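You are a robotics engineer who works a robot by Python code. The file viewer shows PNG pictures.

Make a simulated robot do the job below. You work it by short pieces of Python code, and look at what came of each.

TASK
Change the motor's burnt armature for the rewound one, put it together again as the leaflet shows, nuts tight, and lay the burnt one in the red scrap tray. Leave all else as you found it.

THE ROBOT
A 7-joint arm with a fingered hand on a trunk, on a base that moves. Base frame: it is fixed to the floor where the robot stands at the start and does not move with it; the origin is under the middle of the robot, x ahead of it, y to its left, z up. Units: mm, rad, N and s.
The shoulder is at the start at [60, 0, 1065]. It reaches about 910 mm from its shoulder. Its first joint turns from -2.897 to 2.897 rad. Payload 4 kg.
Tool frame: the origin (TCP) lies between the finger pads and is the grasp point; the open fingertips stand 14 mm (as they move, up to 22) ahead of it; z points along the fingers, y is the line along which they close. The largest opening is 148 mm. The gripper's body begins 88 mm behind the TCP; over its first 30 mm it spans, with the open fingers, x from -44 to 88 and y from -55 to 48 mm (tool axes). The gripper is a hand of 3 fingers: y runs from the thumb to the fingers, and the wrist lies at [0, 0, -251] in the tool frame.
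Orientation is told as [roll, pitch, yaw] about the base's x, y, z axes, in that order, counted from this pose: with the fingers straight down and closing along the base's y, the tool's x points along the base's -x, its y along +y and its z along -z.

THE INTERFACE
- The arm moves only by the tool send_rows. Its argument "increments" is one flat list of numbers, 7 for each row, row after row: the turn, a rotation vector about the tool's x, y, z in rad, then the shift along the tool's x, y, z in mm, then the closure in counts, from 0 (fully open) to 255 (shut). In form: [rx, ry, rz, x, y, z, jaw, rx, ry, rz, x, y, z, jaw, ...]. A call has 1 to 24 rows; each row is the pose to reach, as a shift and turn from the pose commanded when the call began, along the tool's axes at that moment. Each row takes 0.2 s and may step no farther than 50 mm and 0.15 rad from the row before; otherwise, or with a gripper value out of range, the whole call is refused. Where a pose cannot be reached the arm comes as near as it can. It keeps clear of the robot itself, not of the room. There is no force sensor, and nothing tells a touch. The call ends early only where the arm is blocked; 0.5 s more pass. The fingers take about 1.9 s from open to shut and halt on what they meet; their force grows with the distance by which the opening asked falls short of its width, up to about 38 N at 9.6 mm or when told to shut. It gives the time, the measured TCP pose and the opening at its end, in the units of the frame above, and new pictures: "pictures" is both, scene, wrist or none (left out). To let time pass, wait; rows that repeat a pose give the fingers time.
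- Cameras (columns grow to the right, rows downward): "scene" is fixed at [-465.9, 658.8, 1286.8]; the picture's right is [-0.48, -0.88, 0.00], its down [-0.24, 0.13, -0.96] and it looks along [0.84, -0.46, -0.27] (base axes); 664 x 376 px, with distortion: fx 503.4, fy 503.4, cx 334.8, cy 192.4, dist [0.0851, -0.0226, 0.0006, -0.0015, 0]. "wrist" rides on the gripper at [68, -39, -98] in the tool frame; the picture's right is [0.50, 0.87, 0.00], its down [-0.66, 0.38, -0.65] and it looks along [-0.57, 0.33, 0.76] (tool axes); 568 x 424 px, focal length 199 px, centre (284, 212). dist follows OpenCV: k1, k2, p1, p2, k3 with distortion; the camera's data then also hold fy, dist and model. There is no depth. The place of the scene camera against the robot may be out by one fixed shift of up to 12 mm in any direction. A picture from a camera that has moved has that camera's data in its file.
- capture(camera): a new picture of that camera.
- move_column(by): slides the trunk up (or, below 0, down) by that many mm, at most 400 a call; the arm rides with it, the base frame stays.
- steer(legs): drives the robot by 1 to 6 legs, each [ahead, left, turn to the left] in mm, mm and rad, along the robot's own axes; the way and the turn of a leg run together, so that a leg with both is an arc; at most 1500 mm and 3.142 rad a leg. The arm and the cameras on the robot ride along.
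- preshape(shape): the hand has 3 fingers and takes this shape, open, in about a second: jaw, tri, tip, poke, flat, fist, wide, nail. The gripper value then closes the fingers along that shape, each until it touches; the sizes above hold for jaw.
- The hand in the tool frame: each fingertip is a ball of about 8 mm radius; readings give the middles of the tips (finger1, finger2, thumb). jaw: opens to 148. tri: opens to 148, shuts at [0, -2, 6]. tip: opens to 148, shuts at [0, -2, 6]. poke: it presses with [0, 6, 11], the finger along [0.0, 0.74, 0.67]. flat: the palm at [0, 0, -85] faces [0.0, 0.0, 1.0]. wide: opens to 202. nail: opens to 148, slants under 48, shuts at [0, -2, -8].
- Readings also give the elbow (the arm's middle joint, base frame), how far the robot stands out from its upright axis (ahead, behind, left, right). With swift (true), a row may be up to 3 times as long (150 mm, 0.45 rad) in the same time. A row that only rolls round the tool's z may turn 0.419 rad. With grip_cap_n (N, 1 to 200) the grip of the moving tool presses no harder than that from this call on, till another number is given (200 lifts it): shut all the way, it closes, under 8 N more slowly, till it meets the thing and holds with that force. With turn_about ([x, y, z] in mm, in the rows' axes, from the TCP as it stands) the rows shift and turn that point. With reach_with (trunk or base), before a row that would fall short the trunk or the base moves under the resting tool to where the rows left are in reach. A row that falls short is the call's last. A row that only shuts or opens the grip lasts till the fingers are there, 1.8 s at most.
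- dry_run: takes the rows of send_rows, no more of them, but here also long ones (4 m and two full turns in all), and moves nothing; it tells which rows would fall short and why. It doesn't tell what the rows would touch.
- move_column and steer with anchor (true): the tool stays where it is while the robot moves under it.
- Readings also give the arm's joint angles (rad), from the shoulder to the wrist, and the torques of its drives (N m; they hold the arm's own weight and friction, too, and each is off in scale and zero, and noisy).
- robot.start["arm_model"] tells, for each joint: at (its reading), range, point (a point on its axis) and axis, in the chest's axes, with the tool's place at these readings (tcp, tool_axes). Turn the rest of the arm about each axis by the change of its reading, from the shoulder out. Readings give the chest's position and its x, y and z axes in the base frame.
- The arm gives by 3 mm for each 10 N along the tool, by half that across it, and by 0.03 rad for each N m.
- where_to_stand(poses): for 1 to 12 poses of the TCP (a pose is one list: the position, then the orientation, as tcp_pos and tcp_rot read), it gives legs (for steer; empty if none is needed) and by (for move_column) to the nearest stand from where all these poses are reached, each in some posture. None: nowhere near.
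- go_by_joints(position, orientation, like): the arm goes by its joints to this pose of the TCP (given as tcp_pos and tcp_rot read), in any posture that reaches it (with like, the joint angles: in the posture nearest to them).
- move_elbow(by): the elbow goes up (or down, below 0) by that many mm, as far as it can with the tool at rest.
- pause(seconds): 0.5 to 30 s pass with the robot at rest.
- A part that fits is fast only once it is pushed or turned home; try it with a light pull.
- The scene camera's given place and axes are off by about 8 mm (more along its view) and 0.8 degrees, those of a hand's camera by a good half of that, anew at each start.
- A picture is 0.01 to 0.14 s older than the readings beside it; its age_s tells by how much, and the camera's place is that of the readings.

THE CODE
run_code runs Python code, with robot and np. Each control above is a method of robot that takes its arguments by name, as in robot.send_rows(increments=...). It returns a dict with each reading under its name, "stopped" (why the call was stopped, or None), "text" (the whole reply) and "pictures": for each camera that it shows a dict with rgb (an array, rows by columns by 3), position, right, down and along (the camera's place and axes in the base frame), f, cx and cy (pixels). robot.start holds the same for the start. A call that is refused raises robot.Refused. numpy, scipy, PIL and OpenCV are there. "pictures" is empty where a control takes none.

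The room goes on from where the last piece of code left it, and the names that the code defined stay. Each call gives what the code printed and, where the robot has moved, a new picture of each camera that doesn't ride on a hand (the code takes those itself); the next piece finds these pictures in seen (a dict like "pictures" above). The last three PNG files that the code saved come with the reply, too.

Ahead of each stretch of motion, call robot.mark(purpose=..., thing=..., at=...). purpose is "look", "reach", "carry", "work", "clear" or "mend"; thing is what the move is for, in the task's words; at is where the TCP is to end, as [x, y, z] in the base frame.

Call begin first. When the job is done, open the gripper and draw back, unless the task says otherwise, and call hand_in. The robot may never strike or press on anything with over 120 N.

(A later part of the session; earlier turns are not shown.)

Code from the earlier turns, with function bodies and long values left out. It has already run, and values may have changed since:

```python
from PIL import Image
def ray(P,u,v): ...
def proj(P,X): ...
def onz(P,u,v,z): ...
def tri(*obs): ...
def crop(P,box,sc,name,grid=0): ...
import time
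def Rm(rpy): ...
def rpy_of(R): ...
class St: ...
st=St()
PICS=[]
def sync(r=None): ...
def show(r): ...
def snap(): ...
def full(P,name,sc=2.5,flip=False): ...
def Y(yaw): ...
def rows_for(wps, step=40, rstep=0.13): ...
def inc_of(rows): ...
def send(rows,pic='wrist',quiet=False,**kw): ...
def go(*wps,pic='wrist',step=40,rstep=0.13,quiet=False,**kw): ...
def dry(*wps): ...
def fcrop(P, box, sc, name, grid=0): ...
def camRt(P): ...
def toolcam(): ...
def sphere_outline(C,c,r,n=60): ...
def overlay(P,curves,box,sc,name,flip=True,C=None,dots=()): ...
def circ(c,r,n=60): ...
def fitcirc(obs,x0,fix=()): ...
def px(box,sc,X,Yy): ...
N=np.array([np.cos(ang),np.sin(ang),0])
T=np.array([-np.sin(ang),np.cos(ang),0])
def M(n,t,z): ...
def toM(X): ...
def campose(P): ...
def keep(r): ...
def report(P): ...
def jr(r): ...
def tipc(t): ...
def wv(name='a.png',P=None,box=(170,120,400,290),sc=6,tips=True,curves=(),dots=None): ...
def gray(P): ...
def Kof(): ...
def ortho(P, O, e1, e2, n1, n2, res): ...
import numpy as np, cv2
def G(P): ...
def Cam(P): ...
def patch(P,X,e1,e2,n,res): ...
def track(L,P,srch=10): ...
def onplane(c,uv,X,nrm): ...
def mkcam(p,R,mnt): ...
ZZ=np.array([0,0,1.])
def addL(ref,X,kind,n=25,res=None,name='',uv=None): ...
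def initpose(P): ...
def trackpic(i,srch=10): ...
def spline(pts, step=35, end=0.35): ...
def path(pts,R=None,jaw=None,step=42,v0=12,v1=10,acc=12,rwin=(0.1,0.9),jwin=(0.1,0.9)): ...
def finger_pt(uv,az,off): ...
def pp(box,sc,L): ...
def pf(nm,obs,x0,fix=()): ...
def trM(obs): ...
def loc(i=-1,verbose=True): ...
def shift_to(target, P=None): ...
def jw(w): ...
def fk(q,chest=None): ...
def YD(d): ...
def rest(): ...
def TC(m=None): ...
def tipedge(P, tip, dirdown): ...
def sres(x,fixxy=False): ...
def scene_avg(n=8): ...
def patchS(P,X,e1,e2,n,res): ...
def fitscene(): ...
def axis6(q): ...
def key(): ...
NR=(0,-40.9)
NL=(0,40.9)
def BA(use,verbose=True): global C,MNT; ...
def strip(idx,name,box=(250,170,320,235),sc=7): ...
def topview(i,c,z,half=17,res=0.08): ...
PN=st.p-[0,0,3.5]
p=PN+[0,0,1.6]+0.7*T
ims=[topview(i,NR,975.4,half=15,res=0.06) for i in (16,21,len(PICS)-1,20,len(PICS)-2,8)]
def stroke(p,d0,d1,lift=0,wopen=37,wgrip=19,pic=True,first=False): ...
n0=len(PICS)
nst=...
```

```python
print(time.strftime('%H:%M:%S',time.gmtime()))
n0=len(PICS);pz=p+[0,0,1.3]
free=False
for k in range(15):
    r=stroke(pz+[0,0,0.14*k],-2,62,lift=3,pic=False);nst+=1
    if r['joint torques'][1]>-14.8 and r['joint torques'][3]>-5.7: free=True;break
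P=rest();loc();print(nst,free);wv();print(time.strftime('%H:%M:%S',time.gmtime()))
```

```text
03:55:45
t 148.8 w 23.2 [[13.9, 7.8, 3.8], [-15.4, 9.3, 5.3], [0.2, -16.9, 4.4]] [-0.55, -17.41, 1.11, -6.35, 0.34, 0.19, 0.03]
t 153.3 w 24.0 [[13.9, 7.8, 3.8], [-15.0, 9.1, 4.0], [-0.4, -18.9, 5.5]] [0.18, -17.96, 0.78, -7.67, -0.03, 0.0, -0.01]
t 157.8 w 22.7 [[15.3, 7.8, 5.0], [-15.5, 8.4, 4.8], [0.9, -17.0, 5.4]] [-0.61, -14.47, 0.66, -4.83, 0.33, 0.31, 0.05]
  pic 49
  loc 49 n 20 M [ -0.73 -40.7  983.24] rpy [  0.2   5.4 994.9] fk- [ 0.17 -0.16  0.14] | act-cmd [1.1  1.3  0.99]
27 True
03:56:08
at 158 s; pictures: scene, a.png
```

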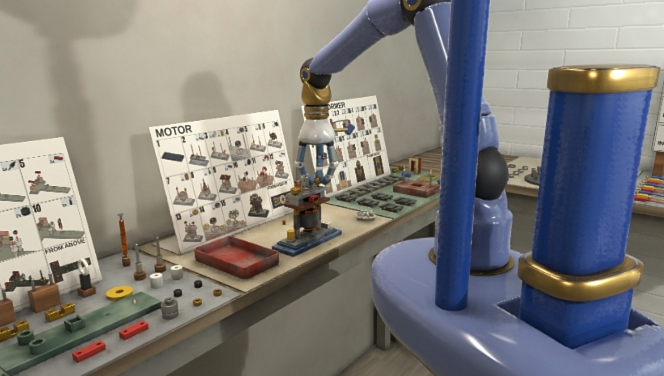

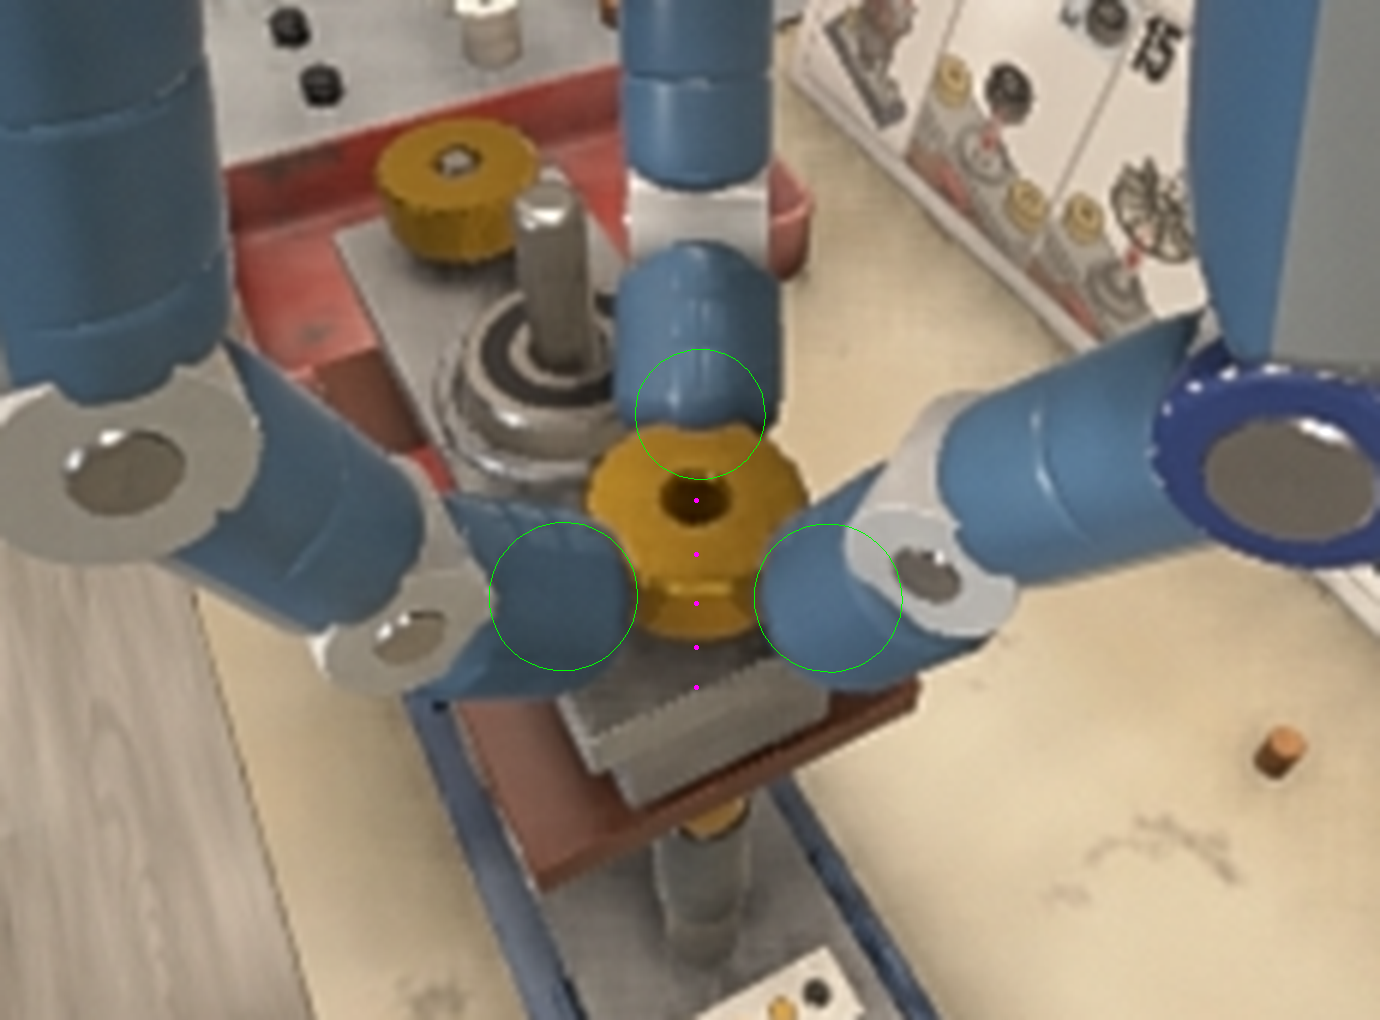

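```python
NUTR=(62,-255)
robot.mark(purpose='carry',thing='right nut',at=list(M(*NUTR,841)))
p0=st.p.copy()
rows=rows_for([(p0+[0,0,12],None,None,6)]);sv=(st.p,st.R);st.p=rows[-1][0]
rows+=path([p0+[0,0,40],M(30,-150,1010),M(*NUTR,900),M(*NUTR,845)],R=YD(0),v0=10,v1=8,rwin=(0.2,0.85));st.p,st.R=sv
r=send(rows);P=loc();wv()
```

```text
pic 50
t 161.6 pos [785.7, -40.4, 845.6] rot [0.0, 0.002, -0.095] w 22.8 stop None
  tips [[13.8, 9.2, 4.9], [-16.2, 10.3, 5.2], [0.9, -17.0, 5.4]] q [-0.002, 0.853, -0.12, 1.363, 0.113, 0.934, -1.621]
  tq [0.14, -21.37, -0.42, -4.69, -0.02, -0.04, 0.02] chest [170.7, -0.7, 1065.4]
  cmd [787.06 -41.18 845.  ] [ 0.    0.   -0.09] err [-1.36  0.78  0.6 ]
  loc 50 n 2 M [  61.95 -254.1   844.87] rpy [ -0.1   1.6 -93.8] fk- [-0.59  0.55  0.01] | act-cmd [-0.05  0.9  -0.13]
at 162 s; pictures: scene, a.png
```

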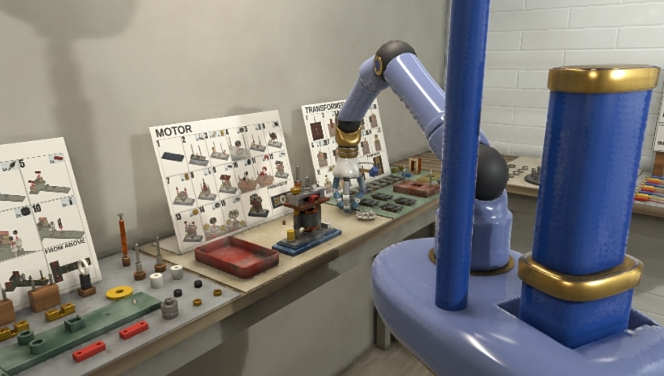

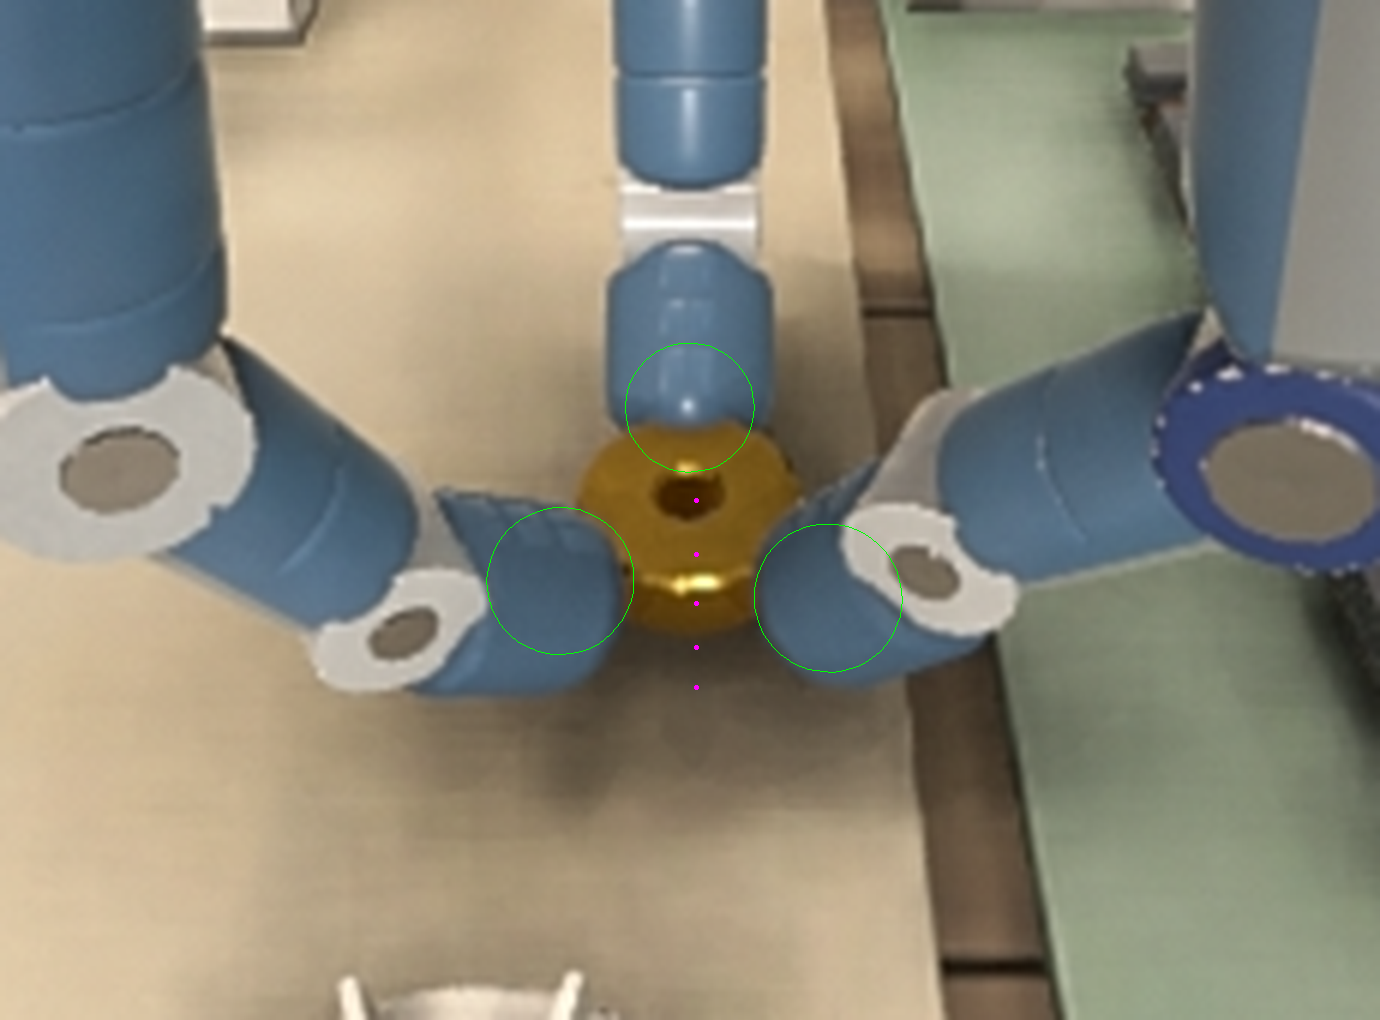

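```python
r=go((st.p-[0,0,4.5],None,None),(None,None,jw(38)),pic=None)
P=rest();loc();wv('a.png');PLACED={'nutR':(P['bp'].copy(),st.p.copy())}
robot.mark(purpose='reach',thing='left nut',at=list(M(*NL,977)))
off=-(1.2*N+1.2*T+1.3*ZZ)
r=send(path([st.p+[0,0,70],M(30,-150,1025),M(*NL,1035)+off,M(*NL,992)+off],R=YD(-58),rwin=(0.15,0.85)))
P=loc();wv('b.png')
```

```text
t 163.1 pos [785.4, -41.4, 841.7] rot [0.0, 0.0, -0.095] w 37.3 stop None
  tips [[22.8, 12.5, 6.3], [-22.8, 13.5, 6.0], [0.9, -25.7, 5.9]] q [-0.002, 0.859, -0.119, 1.363, 0.113, 0.927, -1.621]
  tq [0.29, -20.49, -0.56, -4.99, 0.0, 0.05, -0.01] chest [170.7, -0.7, 1065.4]
  cmd [787.06 -41.18 840.5 ] [ 0.    0.   -0.09] err [-1.66 -0.22  1.2 ]
  pic 51
  loc 51 n 3 M [  61.7  -254.37  841.01] rpy [  0.3   0.8 -94.7] fk- [0.16 0.91 0.5 ] | act-cmd [-0.3   0.63  0.51]
  pic 52
t 166.1 pos [606.4, 203.6, 992.7] rot [0.001, -0.001, -1.11] w 36.5 stop None
  tips [[22.8, 12.5, 6.3], [-22.8, 13.5, 6.0], [0.9, -25.7, 5.9]] q [-0.695, 0.293, -0.239, 1.819, 0.079, 1.037, -0.038]
  tq [0.47, -13.65, -0.26, -4.85, 0.07, -0.04, -0.03] chest [170.6, -0.6, 1065.1]
  cmd [606.5  200.15 990.7 ] [ 0.   0.  -1.1] err [-0.1   3.45  2.  ]
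  loc 52 n 16 M [ -0.76  41.04 993.58] rpy [    0.5    -1.  -1109.3] fk- [ 0.4   1.19 -0.12] | act-cmd [0.44 1.34 2.88]
at 166 s; pictures: scene, a.png, b.png
```

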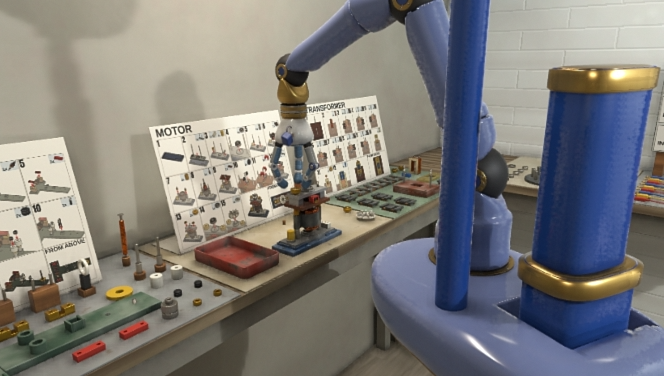

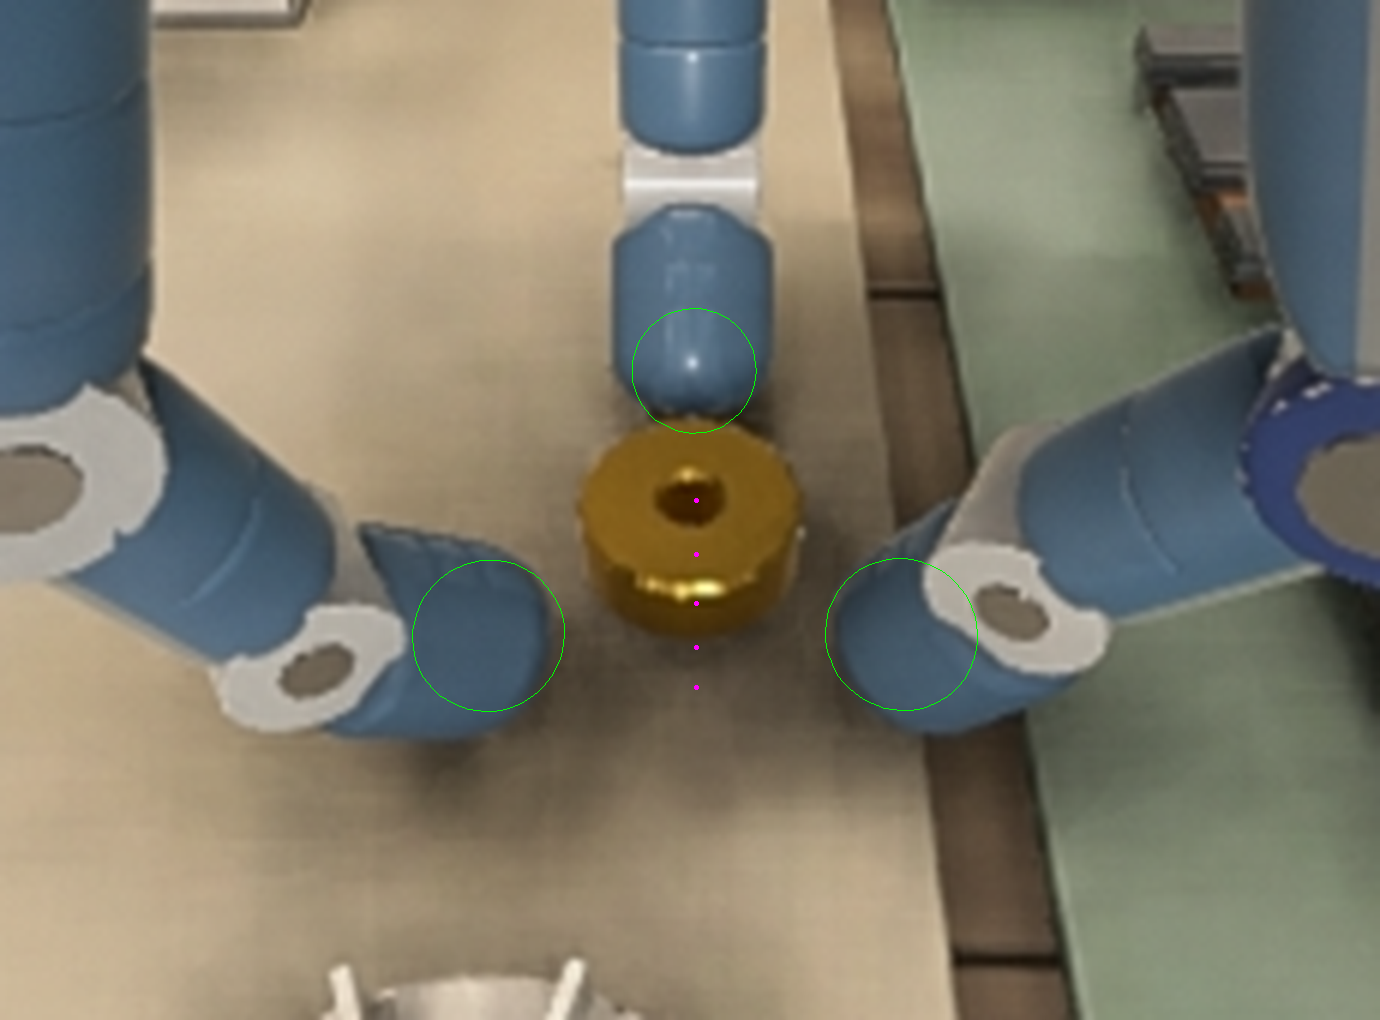

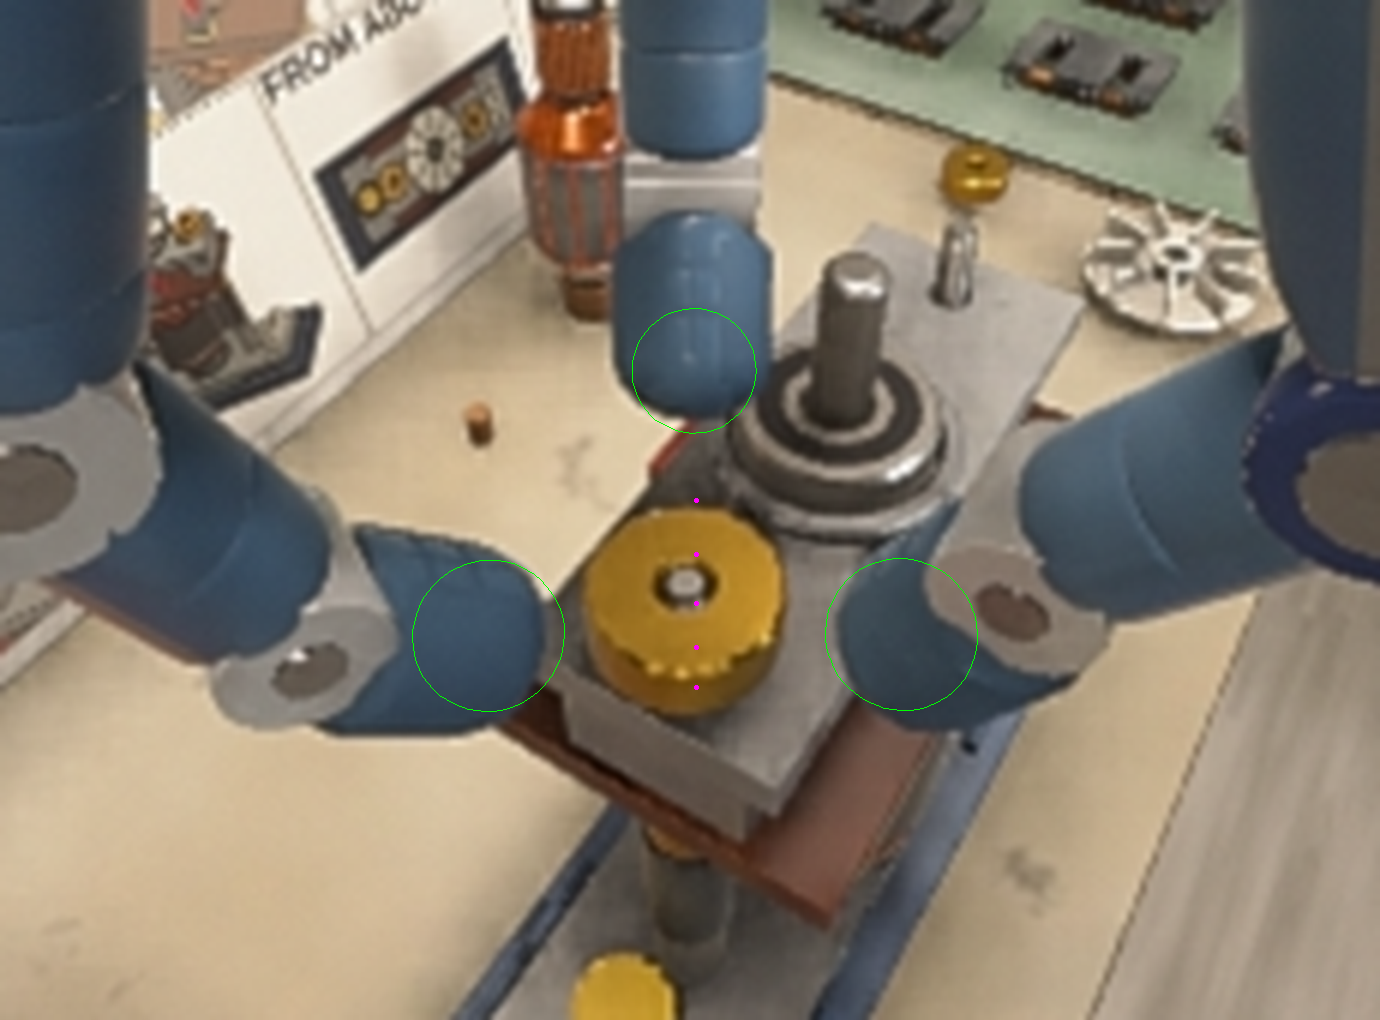

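```python
pl=shift_to(M(0.1,40.9,977.6))+[0,0,0.7]
r=go((pl,None,None,8),(None,None,jw(19)),(None,None,None),(None,None,None),pic=None,grip_cap_n=15)
robot.mark(purpose='work',thing='left nut',at=list(M(*NL,978)))
for d in (-52,-40,0):
    r=go((None,YD(d),None),pic=None)
P=rest();loc();wv()
```

```text
t 168.4 pos [608.7, 203.1, 975.8] rot [0.001, -0.001, -1.106] w 22.1 stop None
  tips [[16.1, 10.0, 4.9], [-14.9, 7.9, 4.7], [0.4, -16.9, 5.1]] q [-0.686, 0.319, -0.236, 1.838, 0.087, 0.993, -0.049]
  tq [0.02, -14.96, -0.27, -5.78, 0.03, -0.17, 0.0] chest [170.6, -0.7, 1065.1]
  cmd [607.34 200.38 975.42] [ 0.   0.  -1.1] err [1.36 2.72 0.38]
t 169.0 pos [608.5, 203.1, 975.7] rot [0.003, -0.001, -0.999] w 22.3 stop None
  tips [[16.1, 10.1, 5.2], [-14.9, 7.9, 4.7], [0.4, -16.9, 5.1]] q [-0.67, 0.318, -0.215, 1.838, 0.079, 0.993, -0.15]
  tq [0.2, -14.52, 0.05, -5.82, 0.02, -0.12, -0.01] chest [170.6, -0.7, 1065.1]
  cmd [607.34 200.38 975.42] [ 0.  0. -1.] err [1.16 2.72 0.28]
t 169.6 pos [608.5, 202.8, 975.7] rot [0.001, -0.001, -0.792] w 22.3 stop None
  tips [[16.1, 10.1, 5.2], [-14.9, 7.9, 4.7], [0.4, -16.9, 5.1]] q [-0.637, 0.314, -0.176, 1.841, 0.063, 0.991, -0.344]
  tq [0.12, -14.28, -0.42, -5.4, -0.11, 0.51, 0.03] chest [170.8, -0.4, 1065.1]
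  cmd [607.34 200.38 975.42] [ 0.    0.   -0.79] err [1.16 2.42 0.28]
t 170.5 pos [609.0, 201.2, 976.4] rot [-0.001, -0.001, -0.091] w 22.4 stop None
  tips [[16.5, 8.7, 5.3], [-14.8, 9.3, 4.4], [0.4, -16.9, 5.1]] q [-0.527, 0.311, -0.047, 1.838, 0.017, 0.99, -1.007]
  tq [0.4, -15.09, -0.42, -4.72, -0.08, 0.58, -0.01] chest [170.8, -0.4, 1065.1]
  cmd [607.34 200.38 975.42] [ 0.    0.   -0.09] err [1.66 0.82 0.98]
  pic 53
  loc 53 n 19 M [  2.    39.61 976.7 ] rpy [  1.3  -1.5 -92.2] fk- [-0.38 -0.16  0.65] | act-cmd [2.34 0.05 1.28]
at 170 s; pictures: scene, a.png
```

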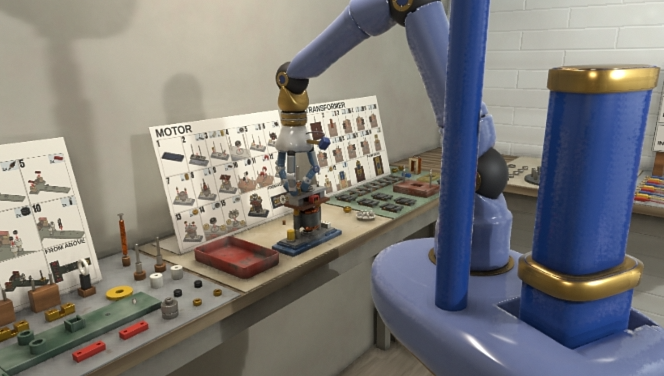

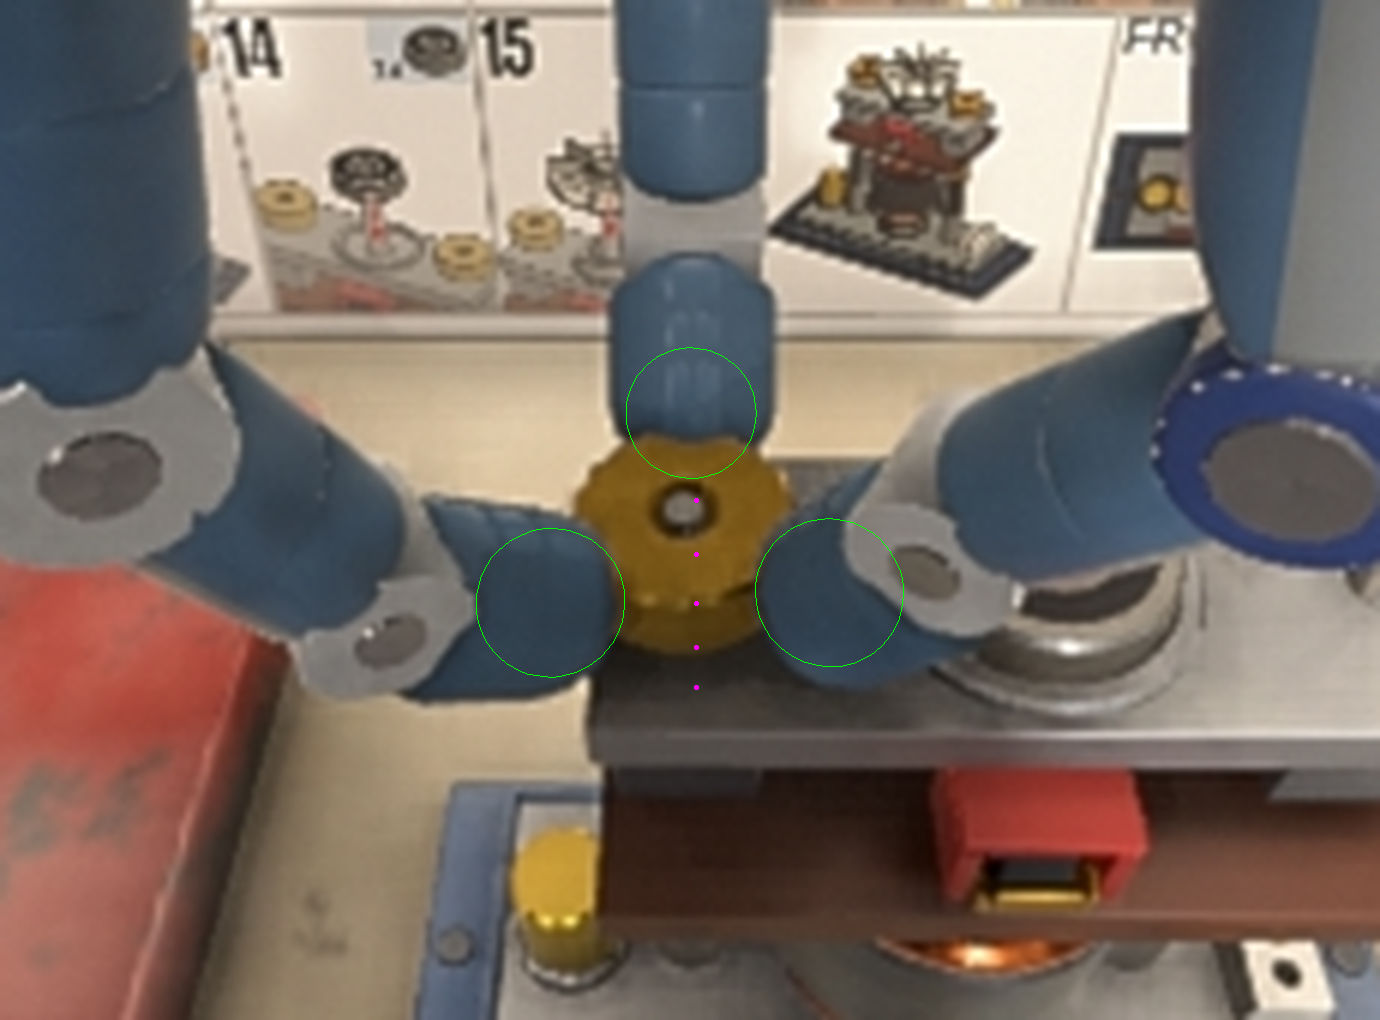

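```python
def strokes(p,d0,d1,n,dzs,wopen=37,wgrip=19):
    # n strokes without a stop; p rises by dzs per stroke
    w=[]
    for k in range(n):
        q=p+[0,0,dzs*k];dm=d0+(d1-d0)*0.92
        w+=[(None,None,jw(wopen)),(q,YD(dm),None),(None,YD(d0),None),(None,None,jw(wgrip)),(None,None,None),(None,YD(d1),None)]
    rows=rows_for(w);per=len(rows)//n;m=(24//per)*per
    for i in range(0,len(rows),m):
        r=send(rows[i:i+m],pic=None,quiet=True)
        print('t',r['clock'],'w',r['grip_width'],toM(r['tcp_pos']),r['joint torques'])
        if r['stopped']: break
    return r
pl=st.p-1.2*N+0.7*T+[0,0,0.5]
r=strokes(pl,-59,0,10,0.13)
P=rest();loc()
r=strokes(pl+[0,0,1.4],-61,2,11,0.14)
P=rest();loc();wv()
```

```text
t 178.8 w 24.0 [  0.55  41.59 976.1 ] [-0.55, -14.74, 0.91, -5.09, 0.36, 0.43, -0.05]
t 187.1 w 22.8 [  0.37  41.68 977.3 ] [-0.22, -14.13, 0.84, -5.39, 0.37, 0.36, 0.04]
t 195.2 w 21.0 [  0.24  41.4  977.  ] [-0.3, -13.52, 0.12, -4.74, 0.13, 0.45, 0.03]
t 203.3 w 24.0 [  1.17  41.97 976.6 ] [-0.01, -14.25, 0.25, -5.78, 0.08, 0.12, 0.0]
t 211.6 w 23.0 [  0.28  39.08 977.7 ] [-0.61, -13.93, 0.79, -5.4, 0.41, 0.58, 0.0]
  pic 54
  loc 54 n 19 M [  0.17  39.51 978.36] rpy [ -1.2  -0.7 -92. ] fk- [-0.27  1.   -0.25] | act-cmd [ 1.72 -0.75  1.27]
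t 220.0 w 25.5 [  0.09  39.38 977.6 ] [0.4, -14.88, 0.21, -5.83, 0.04, 0.01, -0.03]
t 228.3 w 21.9 [  1.6  41.  978.8] [0.03, -14.21, 0.28, -5.61, 0.03, 0.05, 0.05]
t 236.2 w 23.5 [  1.05  40.04 978.9 ] [-0.6, -14.39, 0.09, -5.25, 0.16, 0.36, 0.02]
t 244.5 w 25.8 [  1.15  42.42 979.6 ] [-0.13, -13.77, 0.28, -5.55, 0.14, 0.2, -0.06]
t 252.6 w 22.9 [  0.9   40.44 979.9 ] [-0.72, -14.08, 1.07, -5.36, 0.48, 0.49, -0.03]
t 256.9 w 21.2 [  0.45  40.65 980.2 ] [-0.52, -14.03, 0.59, -5.41, 0.29, 0.07, 0.02]
  pic 55
  loc 55 n 17 M [  0.6   40.66 979.68] rpy [ -3.6  -3.5 -56.8] fk- [-0.64  0.75  0.12] | act-cmd [2.15 0.4  0.97]
at 257 s; pictures: scene, a.png
```

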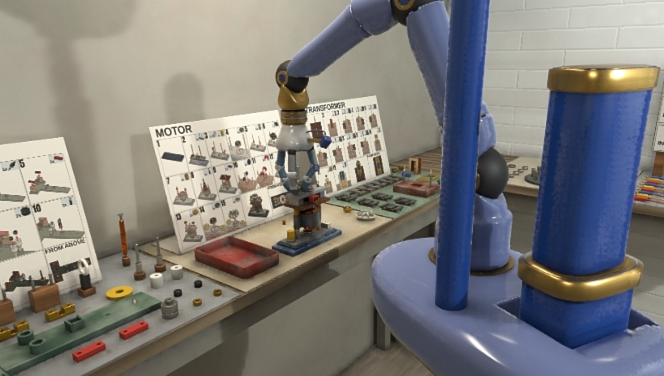

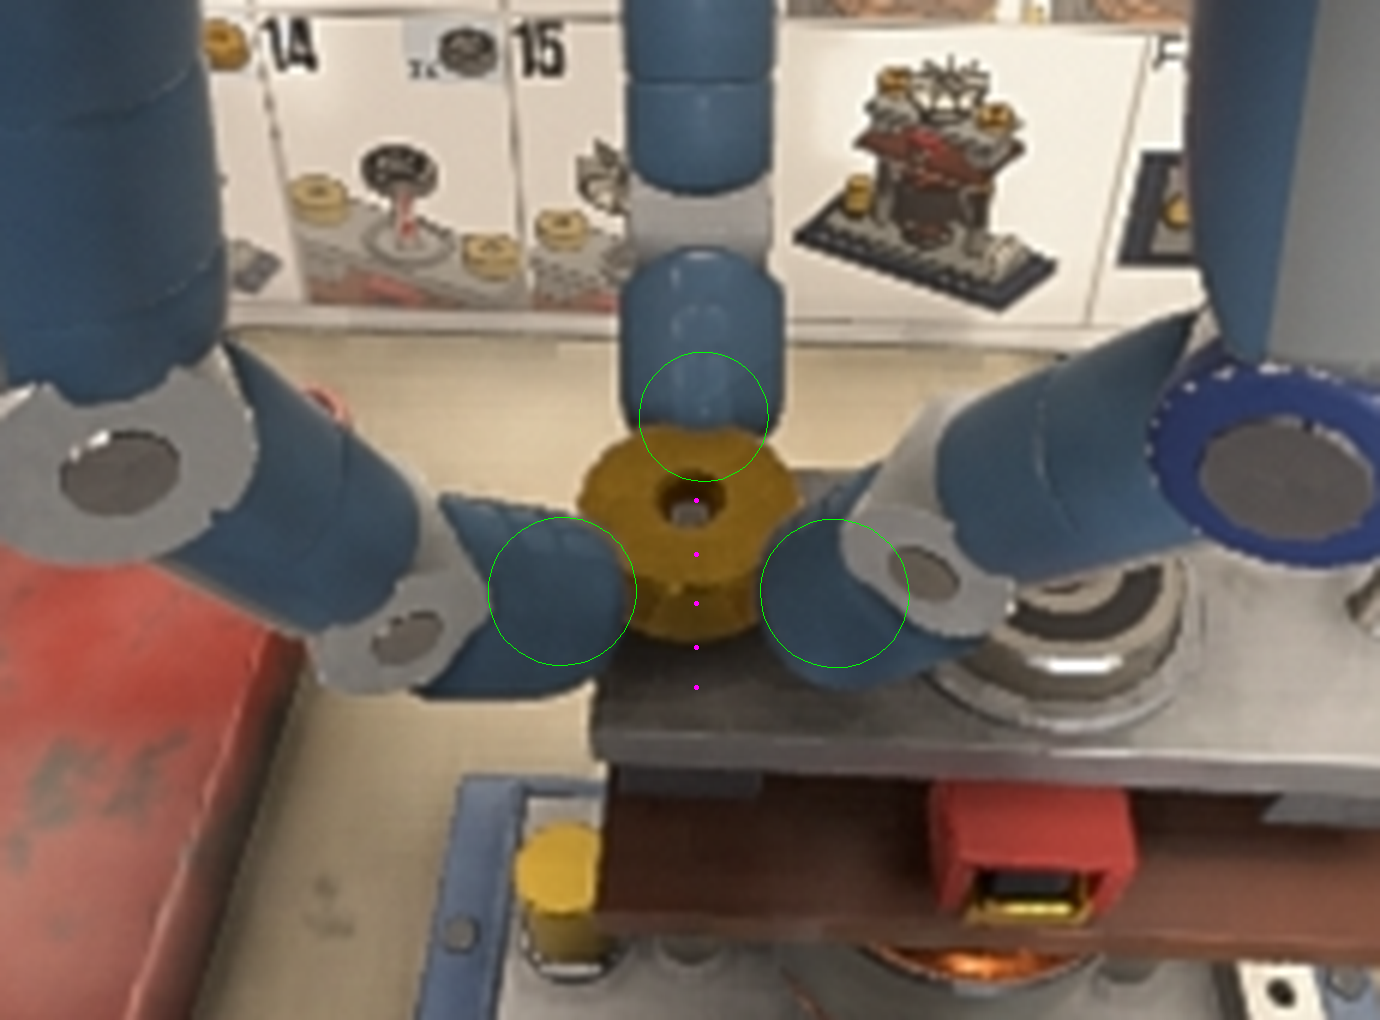

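```python
pz=st.p.copy();free=False
for k in range(7):
    r=stroke(pz+[0,0,0.14*k],-62,2,lift=3,pic=False)
    if r['joint torques'][1]>-15.0 and r['joint torques'][3]>-5.7: free=True;break
P=rest();loc();print(k+1,free);wv()
```

```text
t 261.3 w 24.0 [[14.8, 8.3, 5.0], [-16.3, 7.3, 5.3], [-0.5, -15.4, 3.8]] [0.28, -16.23, 0.0, -6.52, -0.11, 0.54, -0.01]
t 266.0 w 24.9 [[13.9, 8.2, 4.0], [-15.7, 9.0, 4.5], [0.7, -16.8, 4.1]] [0.03, -16.04, -0.39, -6.61, -0.25, 0.44, 0.0]
t 270.4 w 22.1 [[15.0, 9.3, 4.2], [-17.0, 7.7, 5.9], [-0.1, -17.1, 5.0]] [-0.04, -16.87, 0.8, -6.82, 0.25, 0.5, -0.02]
t 274.7 w 21.4 [[15.6, 7.5, 4.1], [-14.9, 9.1, 5.0], [-0.3, -16.7, 4.8]] [-0.49, -14.39, 0.36, -5.03, 0.12, 0.39, 0.02]
  pic 56
  loc 56 n 16 M [  0.27  40.32 983.64] rpy [  2.5  -0.2 -54.4] fk- [-0.59  0.43 -0.33] | act-cmd [1.81 0.05 1.5 ]
4 True
at 275 s; pictures: scene, a.png
```

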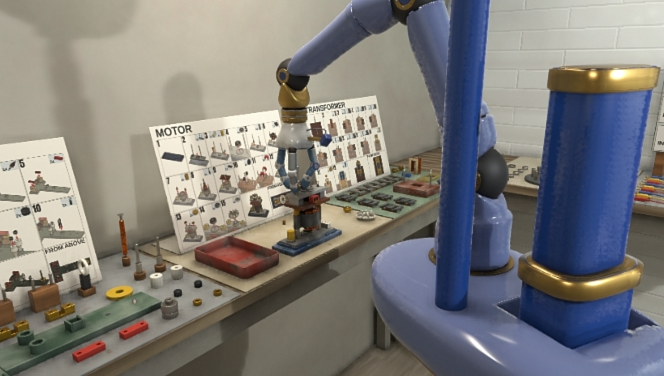

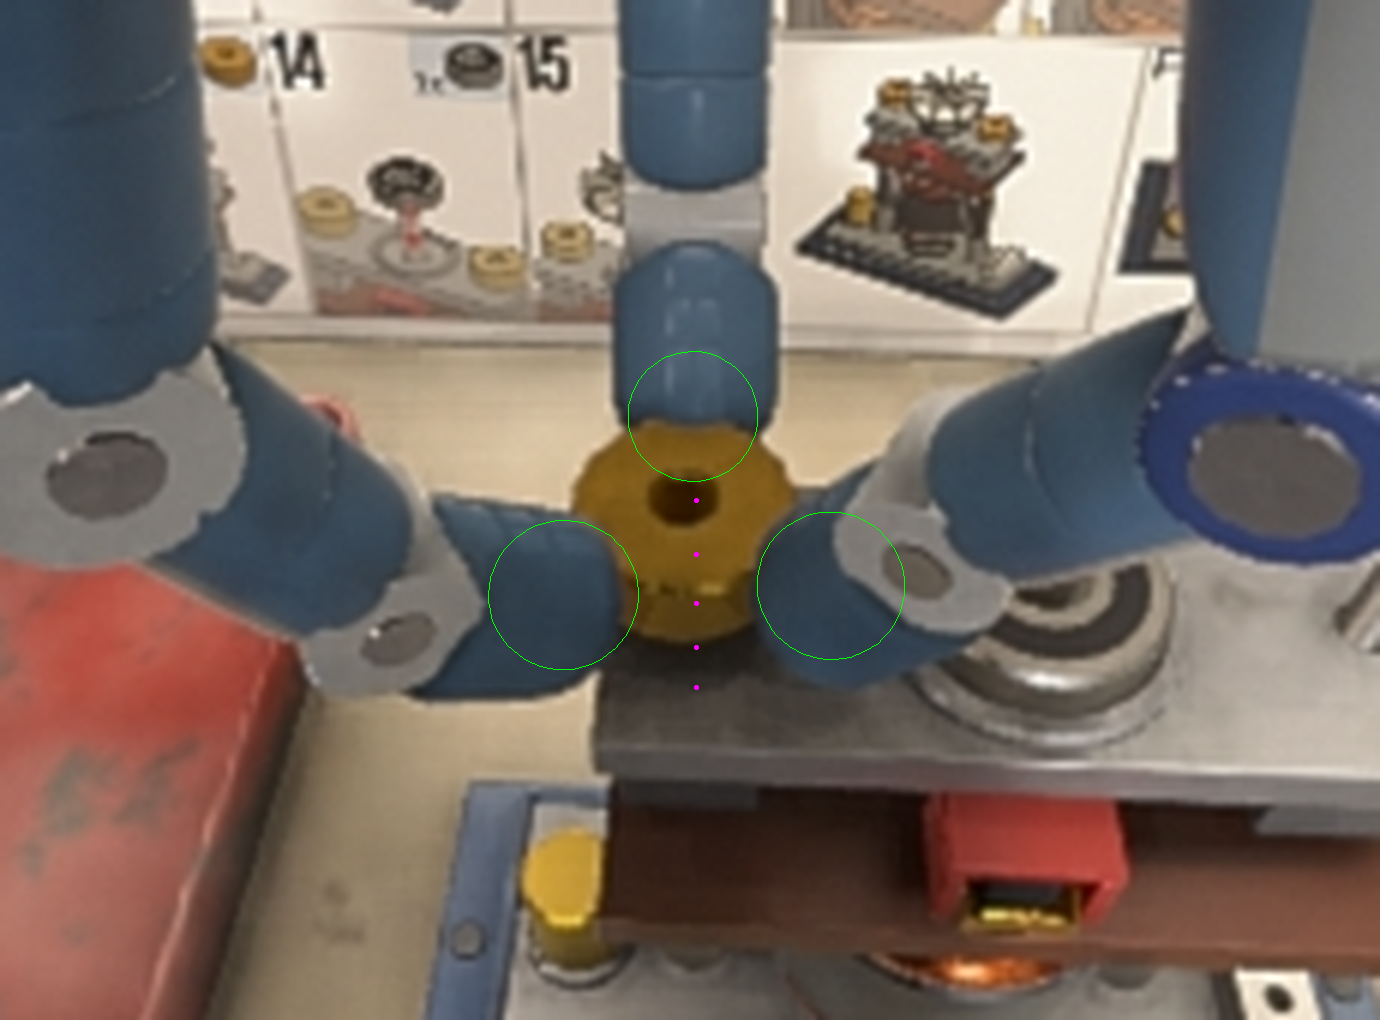

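```python
def lift_path(dz,pts,slow=6,**kw):
    p0=st.p.copy();rows=rows_for([(p0+[0,0,dz],None,None,slow)]);st.p=rows[-1][0]
    rows+=path(pts,**kw);st.p=p0;return rows
NUTL=(115,-255)
robot.mark(purpose='carry',thing='left nut',at=list(M(*NUTL,841)))
p0=st.p.copy()
rows=lift_path(12,[p0+[0,0,50],M(45,-130,1030),M(95,-245,950),M(*NUTL,890),M(*NUTL,840.6)],R=YD(0),v0=10,v1=5)
rows+=[(rows[-1][0],rows[-1][1],st.jaw)]
r=send(rows,pic=None)
r=go((None,None,jw(38)),pic=None)
P=rest();loc();wv('a.png');PLACED['nutL']=(P['bp'].copy(),st.p.copy())
```

```text
t 278.3 pos [834.6, -18.5, 841.4] rot [-0.004, 0.005, -0.089] w 21.4 stop None
  tips [[15.7, 9.5, 4.9], [-14.9, 9.1, 5.0], [-0.3, -16.7, 4.8]] q [-0.038, 1.011, -0.138, 1.056, 0.129, 1.087, -1.578]
  tq [-0.01, -23.03, -0.5, -5.27, 0.01, 0.02, 0.09] chest [170.0, -0.2, 1065.2]
  cmd [835.21 -19.03 840.6 ] [ 0.    0.   -0.09] err [-0.61  0.53  0.8 ]
t 279.4 pos [834.8, -18.2, 841.5] rot [-0.004, 0.003, -0.089] w 38.1 stop None
  tips [[22.7, 12.7, 6.2], [-23.3, 12.3, 5.3], [-0.5, -26.1, 7.0]] q [-0.04, 1.011, -0.138, 1.058, 0.129, 1.086, -1.576]
  tq [0.09, -22.59, -0.42, -5.03, 0.0, 0.03, 0.02] chest [170.0, -0.1, 1065.2]
  cmd [835.21 -19.03 840.6 ] [ 0.    0.   -0.09] err [-0.41  0.83  0.9 ]
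  pic 57
  loc 57 n 0 M [ 115.01 -253.88  841.58] rpy [ -2.4   4.6 -89.4] fk- [-0.3   0.37  0.41] | act-cmd [0.01 1.12 0.98]
at 279 s; pictures: scene, a.png
```

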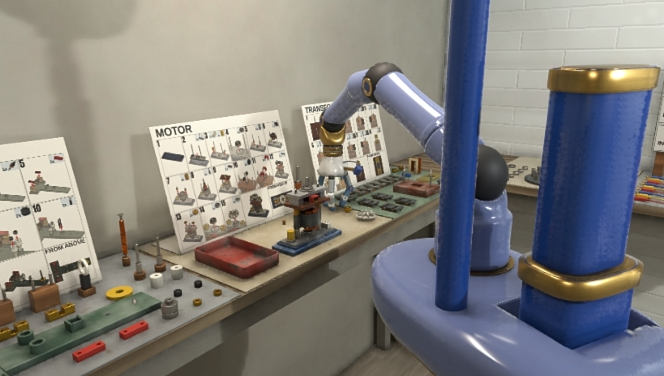

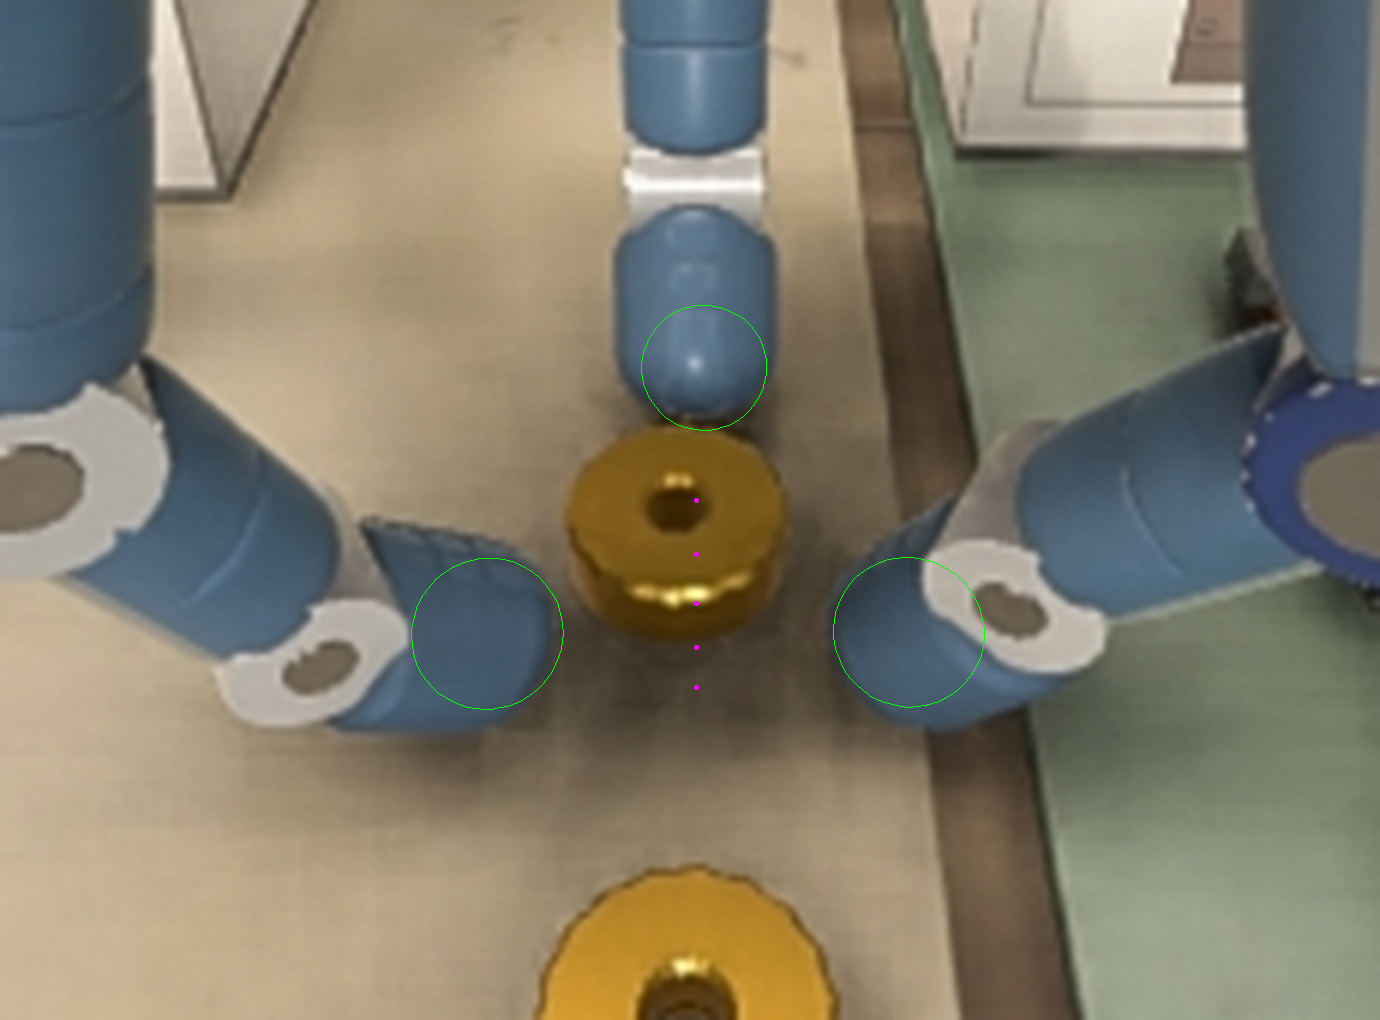

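```python
robot.mark(purpose='reach',thing='bearing',at=list(M(0,0,977)))
off=-(1.0*N+1.2*T+1.8*ZZ)
r=send(path([M(110,-253,900),M(70,-215,1010),M(25,-110,1035),M(0,0,1035)+off,M(0,0,992)+off],jaw=jw(39)))
P=loc();wv('a.png')
```

```text
pic 58
t 282.4 pos [625.3, 164.5, 992.3] rot [-0.005, 0.003, -0.089] w 39.9 stop None
  tips [[24.1, 13.0, 5.8], [-24.5, 12.7, 5.7], [0.2, -27.3, 5.9]] q [-0.421, 0.291, -0.03, 1.815, 0.009, 1.04, -1.094]
  tq [0.4, -13.68, 0.0, -5.05, 0.05, -0.02, -0.05] chest [169.9, -0.1, 1065.2]
  cmd [623.77 163.07 990.2 ] [ 0.    0.   -0.09] err [1.53 1.43 2.1 ]
  loc 58 n 24 M [ -0.14  -0.18 992.37] rpy [ -3.5   3.7 -89.3] fk- [0.18 0.11 0.34] | act-cmd [0.86 1.02 2.17]
at 282 s; pictures: scene, a.png
```

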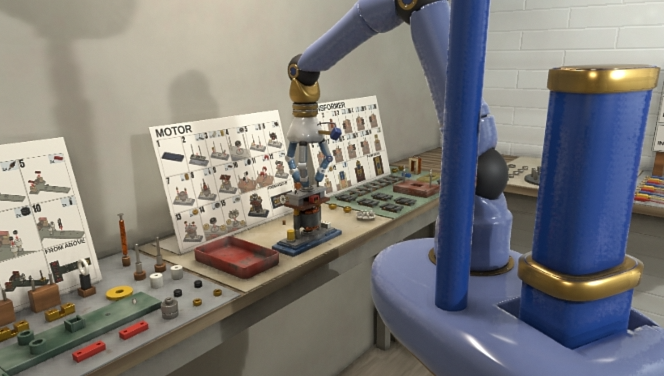

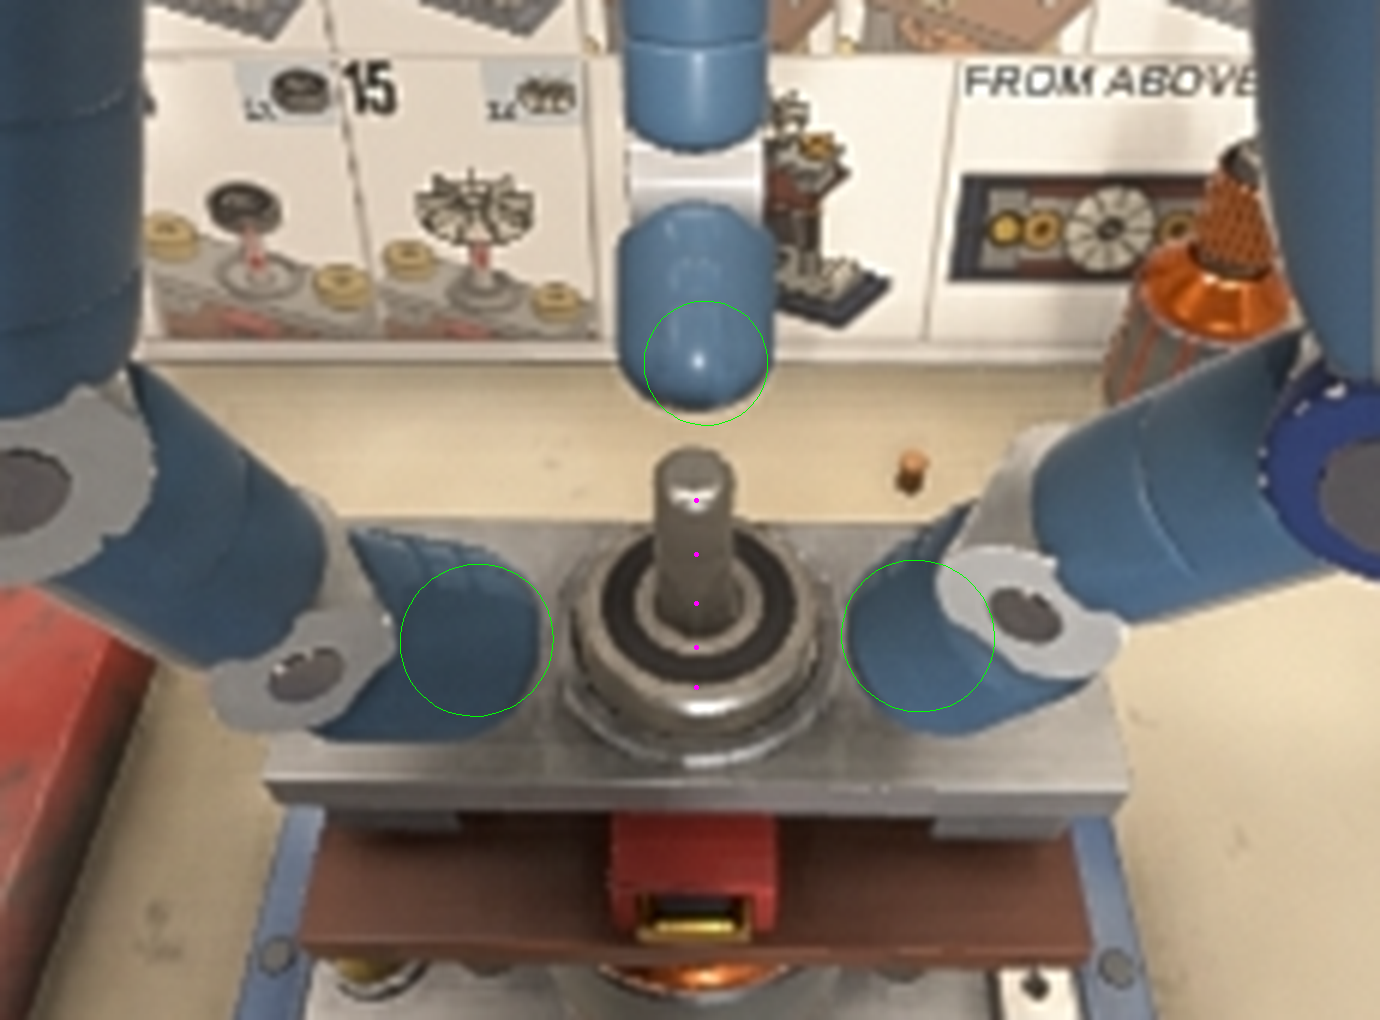

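```python
tg=shift_to(M(0,0,977.5))
r=go((tg,None,None,8),(None,None,jw(24)),(None,None,None),(None,None,None),pic=None,grip_cap_n=12)
P=rest();loc();wv('a.png')
robot.mark(purpose='carry',thing='bearing',at=list(M(60,-200,841)))
r=go((tg+[0,0,6],None,None,3),pic=None)
P=rest();loc();wv('b.png')
```

```text
t 284.9 pos [625.1, 163.6, 979.9] rot [-0.001, 0.003, -0.089] w 24.9 stop None
  tips [[13.7, 8.2, 4.1], [-15.5, 8.5, 4.0], [0.0, -15.2, 4.2]] q [-0.457, 0.309, -0.075, 1.833, 0.028, 1.002, -1.112]
  tq [0.38, -10.97, -0.41, -3.63, -0.34, 0.12, 0.04] chest [169.6, -0.1, 1065.7]
  cmd [623.82 163.3  975.33] [ 0.    0.   -0.09] err [1.28 0.3  4.57]
  pic 59
  loc 59 n 20 M [  1.09  -0.32 979.61] rpy [ -0.6   1.4 -88.6] fk- [ 0.16 -0.02  0.84] | act-cmd [1.95 0.7  4.28]
t 286.2 pos [625.1, 164.7, 983.2] rot [-0.002, 0.005, -0.089] w 23.5 stop None
  tips [[18.4, 9.8, 5.5], [-17.8, 9.9, 5.6], [0.1, -20.5, 5.9]] q [-0.459, 0.305, -0.075, 1.827, 0.026, 1.012, -1.108]
  tq [0.1, -13.4, -0.07, -5.04, 0.01, 0.03, -0.01] chest [169.9, -0.1, 1065.7]
  cmd [623.82 163.3  981.33] [ 0.    0.   -0.09] err [1.28 1.4  1.87]
  pic 60
  loc 60 n 22 M [  0.99  -0.49 982.95] rpy [ -2.    3.3 -88.6] fk- [0.45 0.68 0.97] | act-cmd [1.85 0.53 1.62]
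at 286 s; pictures: scene, a.png, b.png
```

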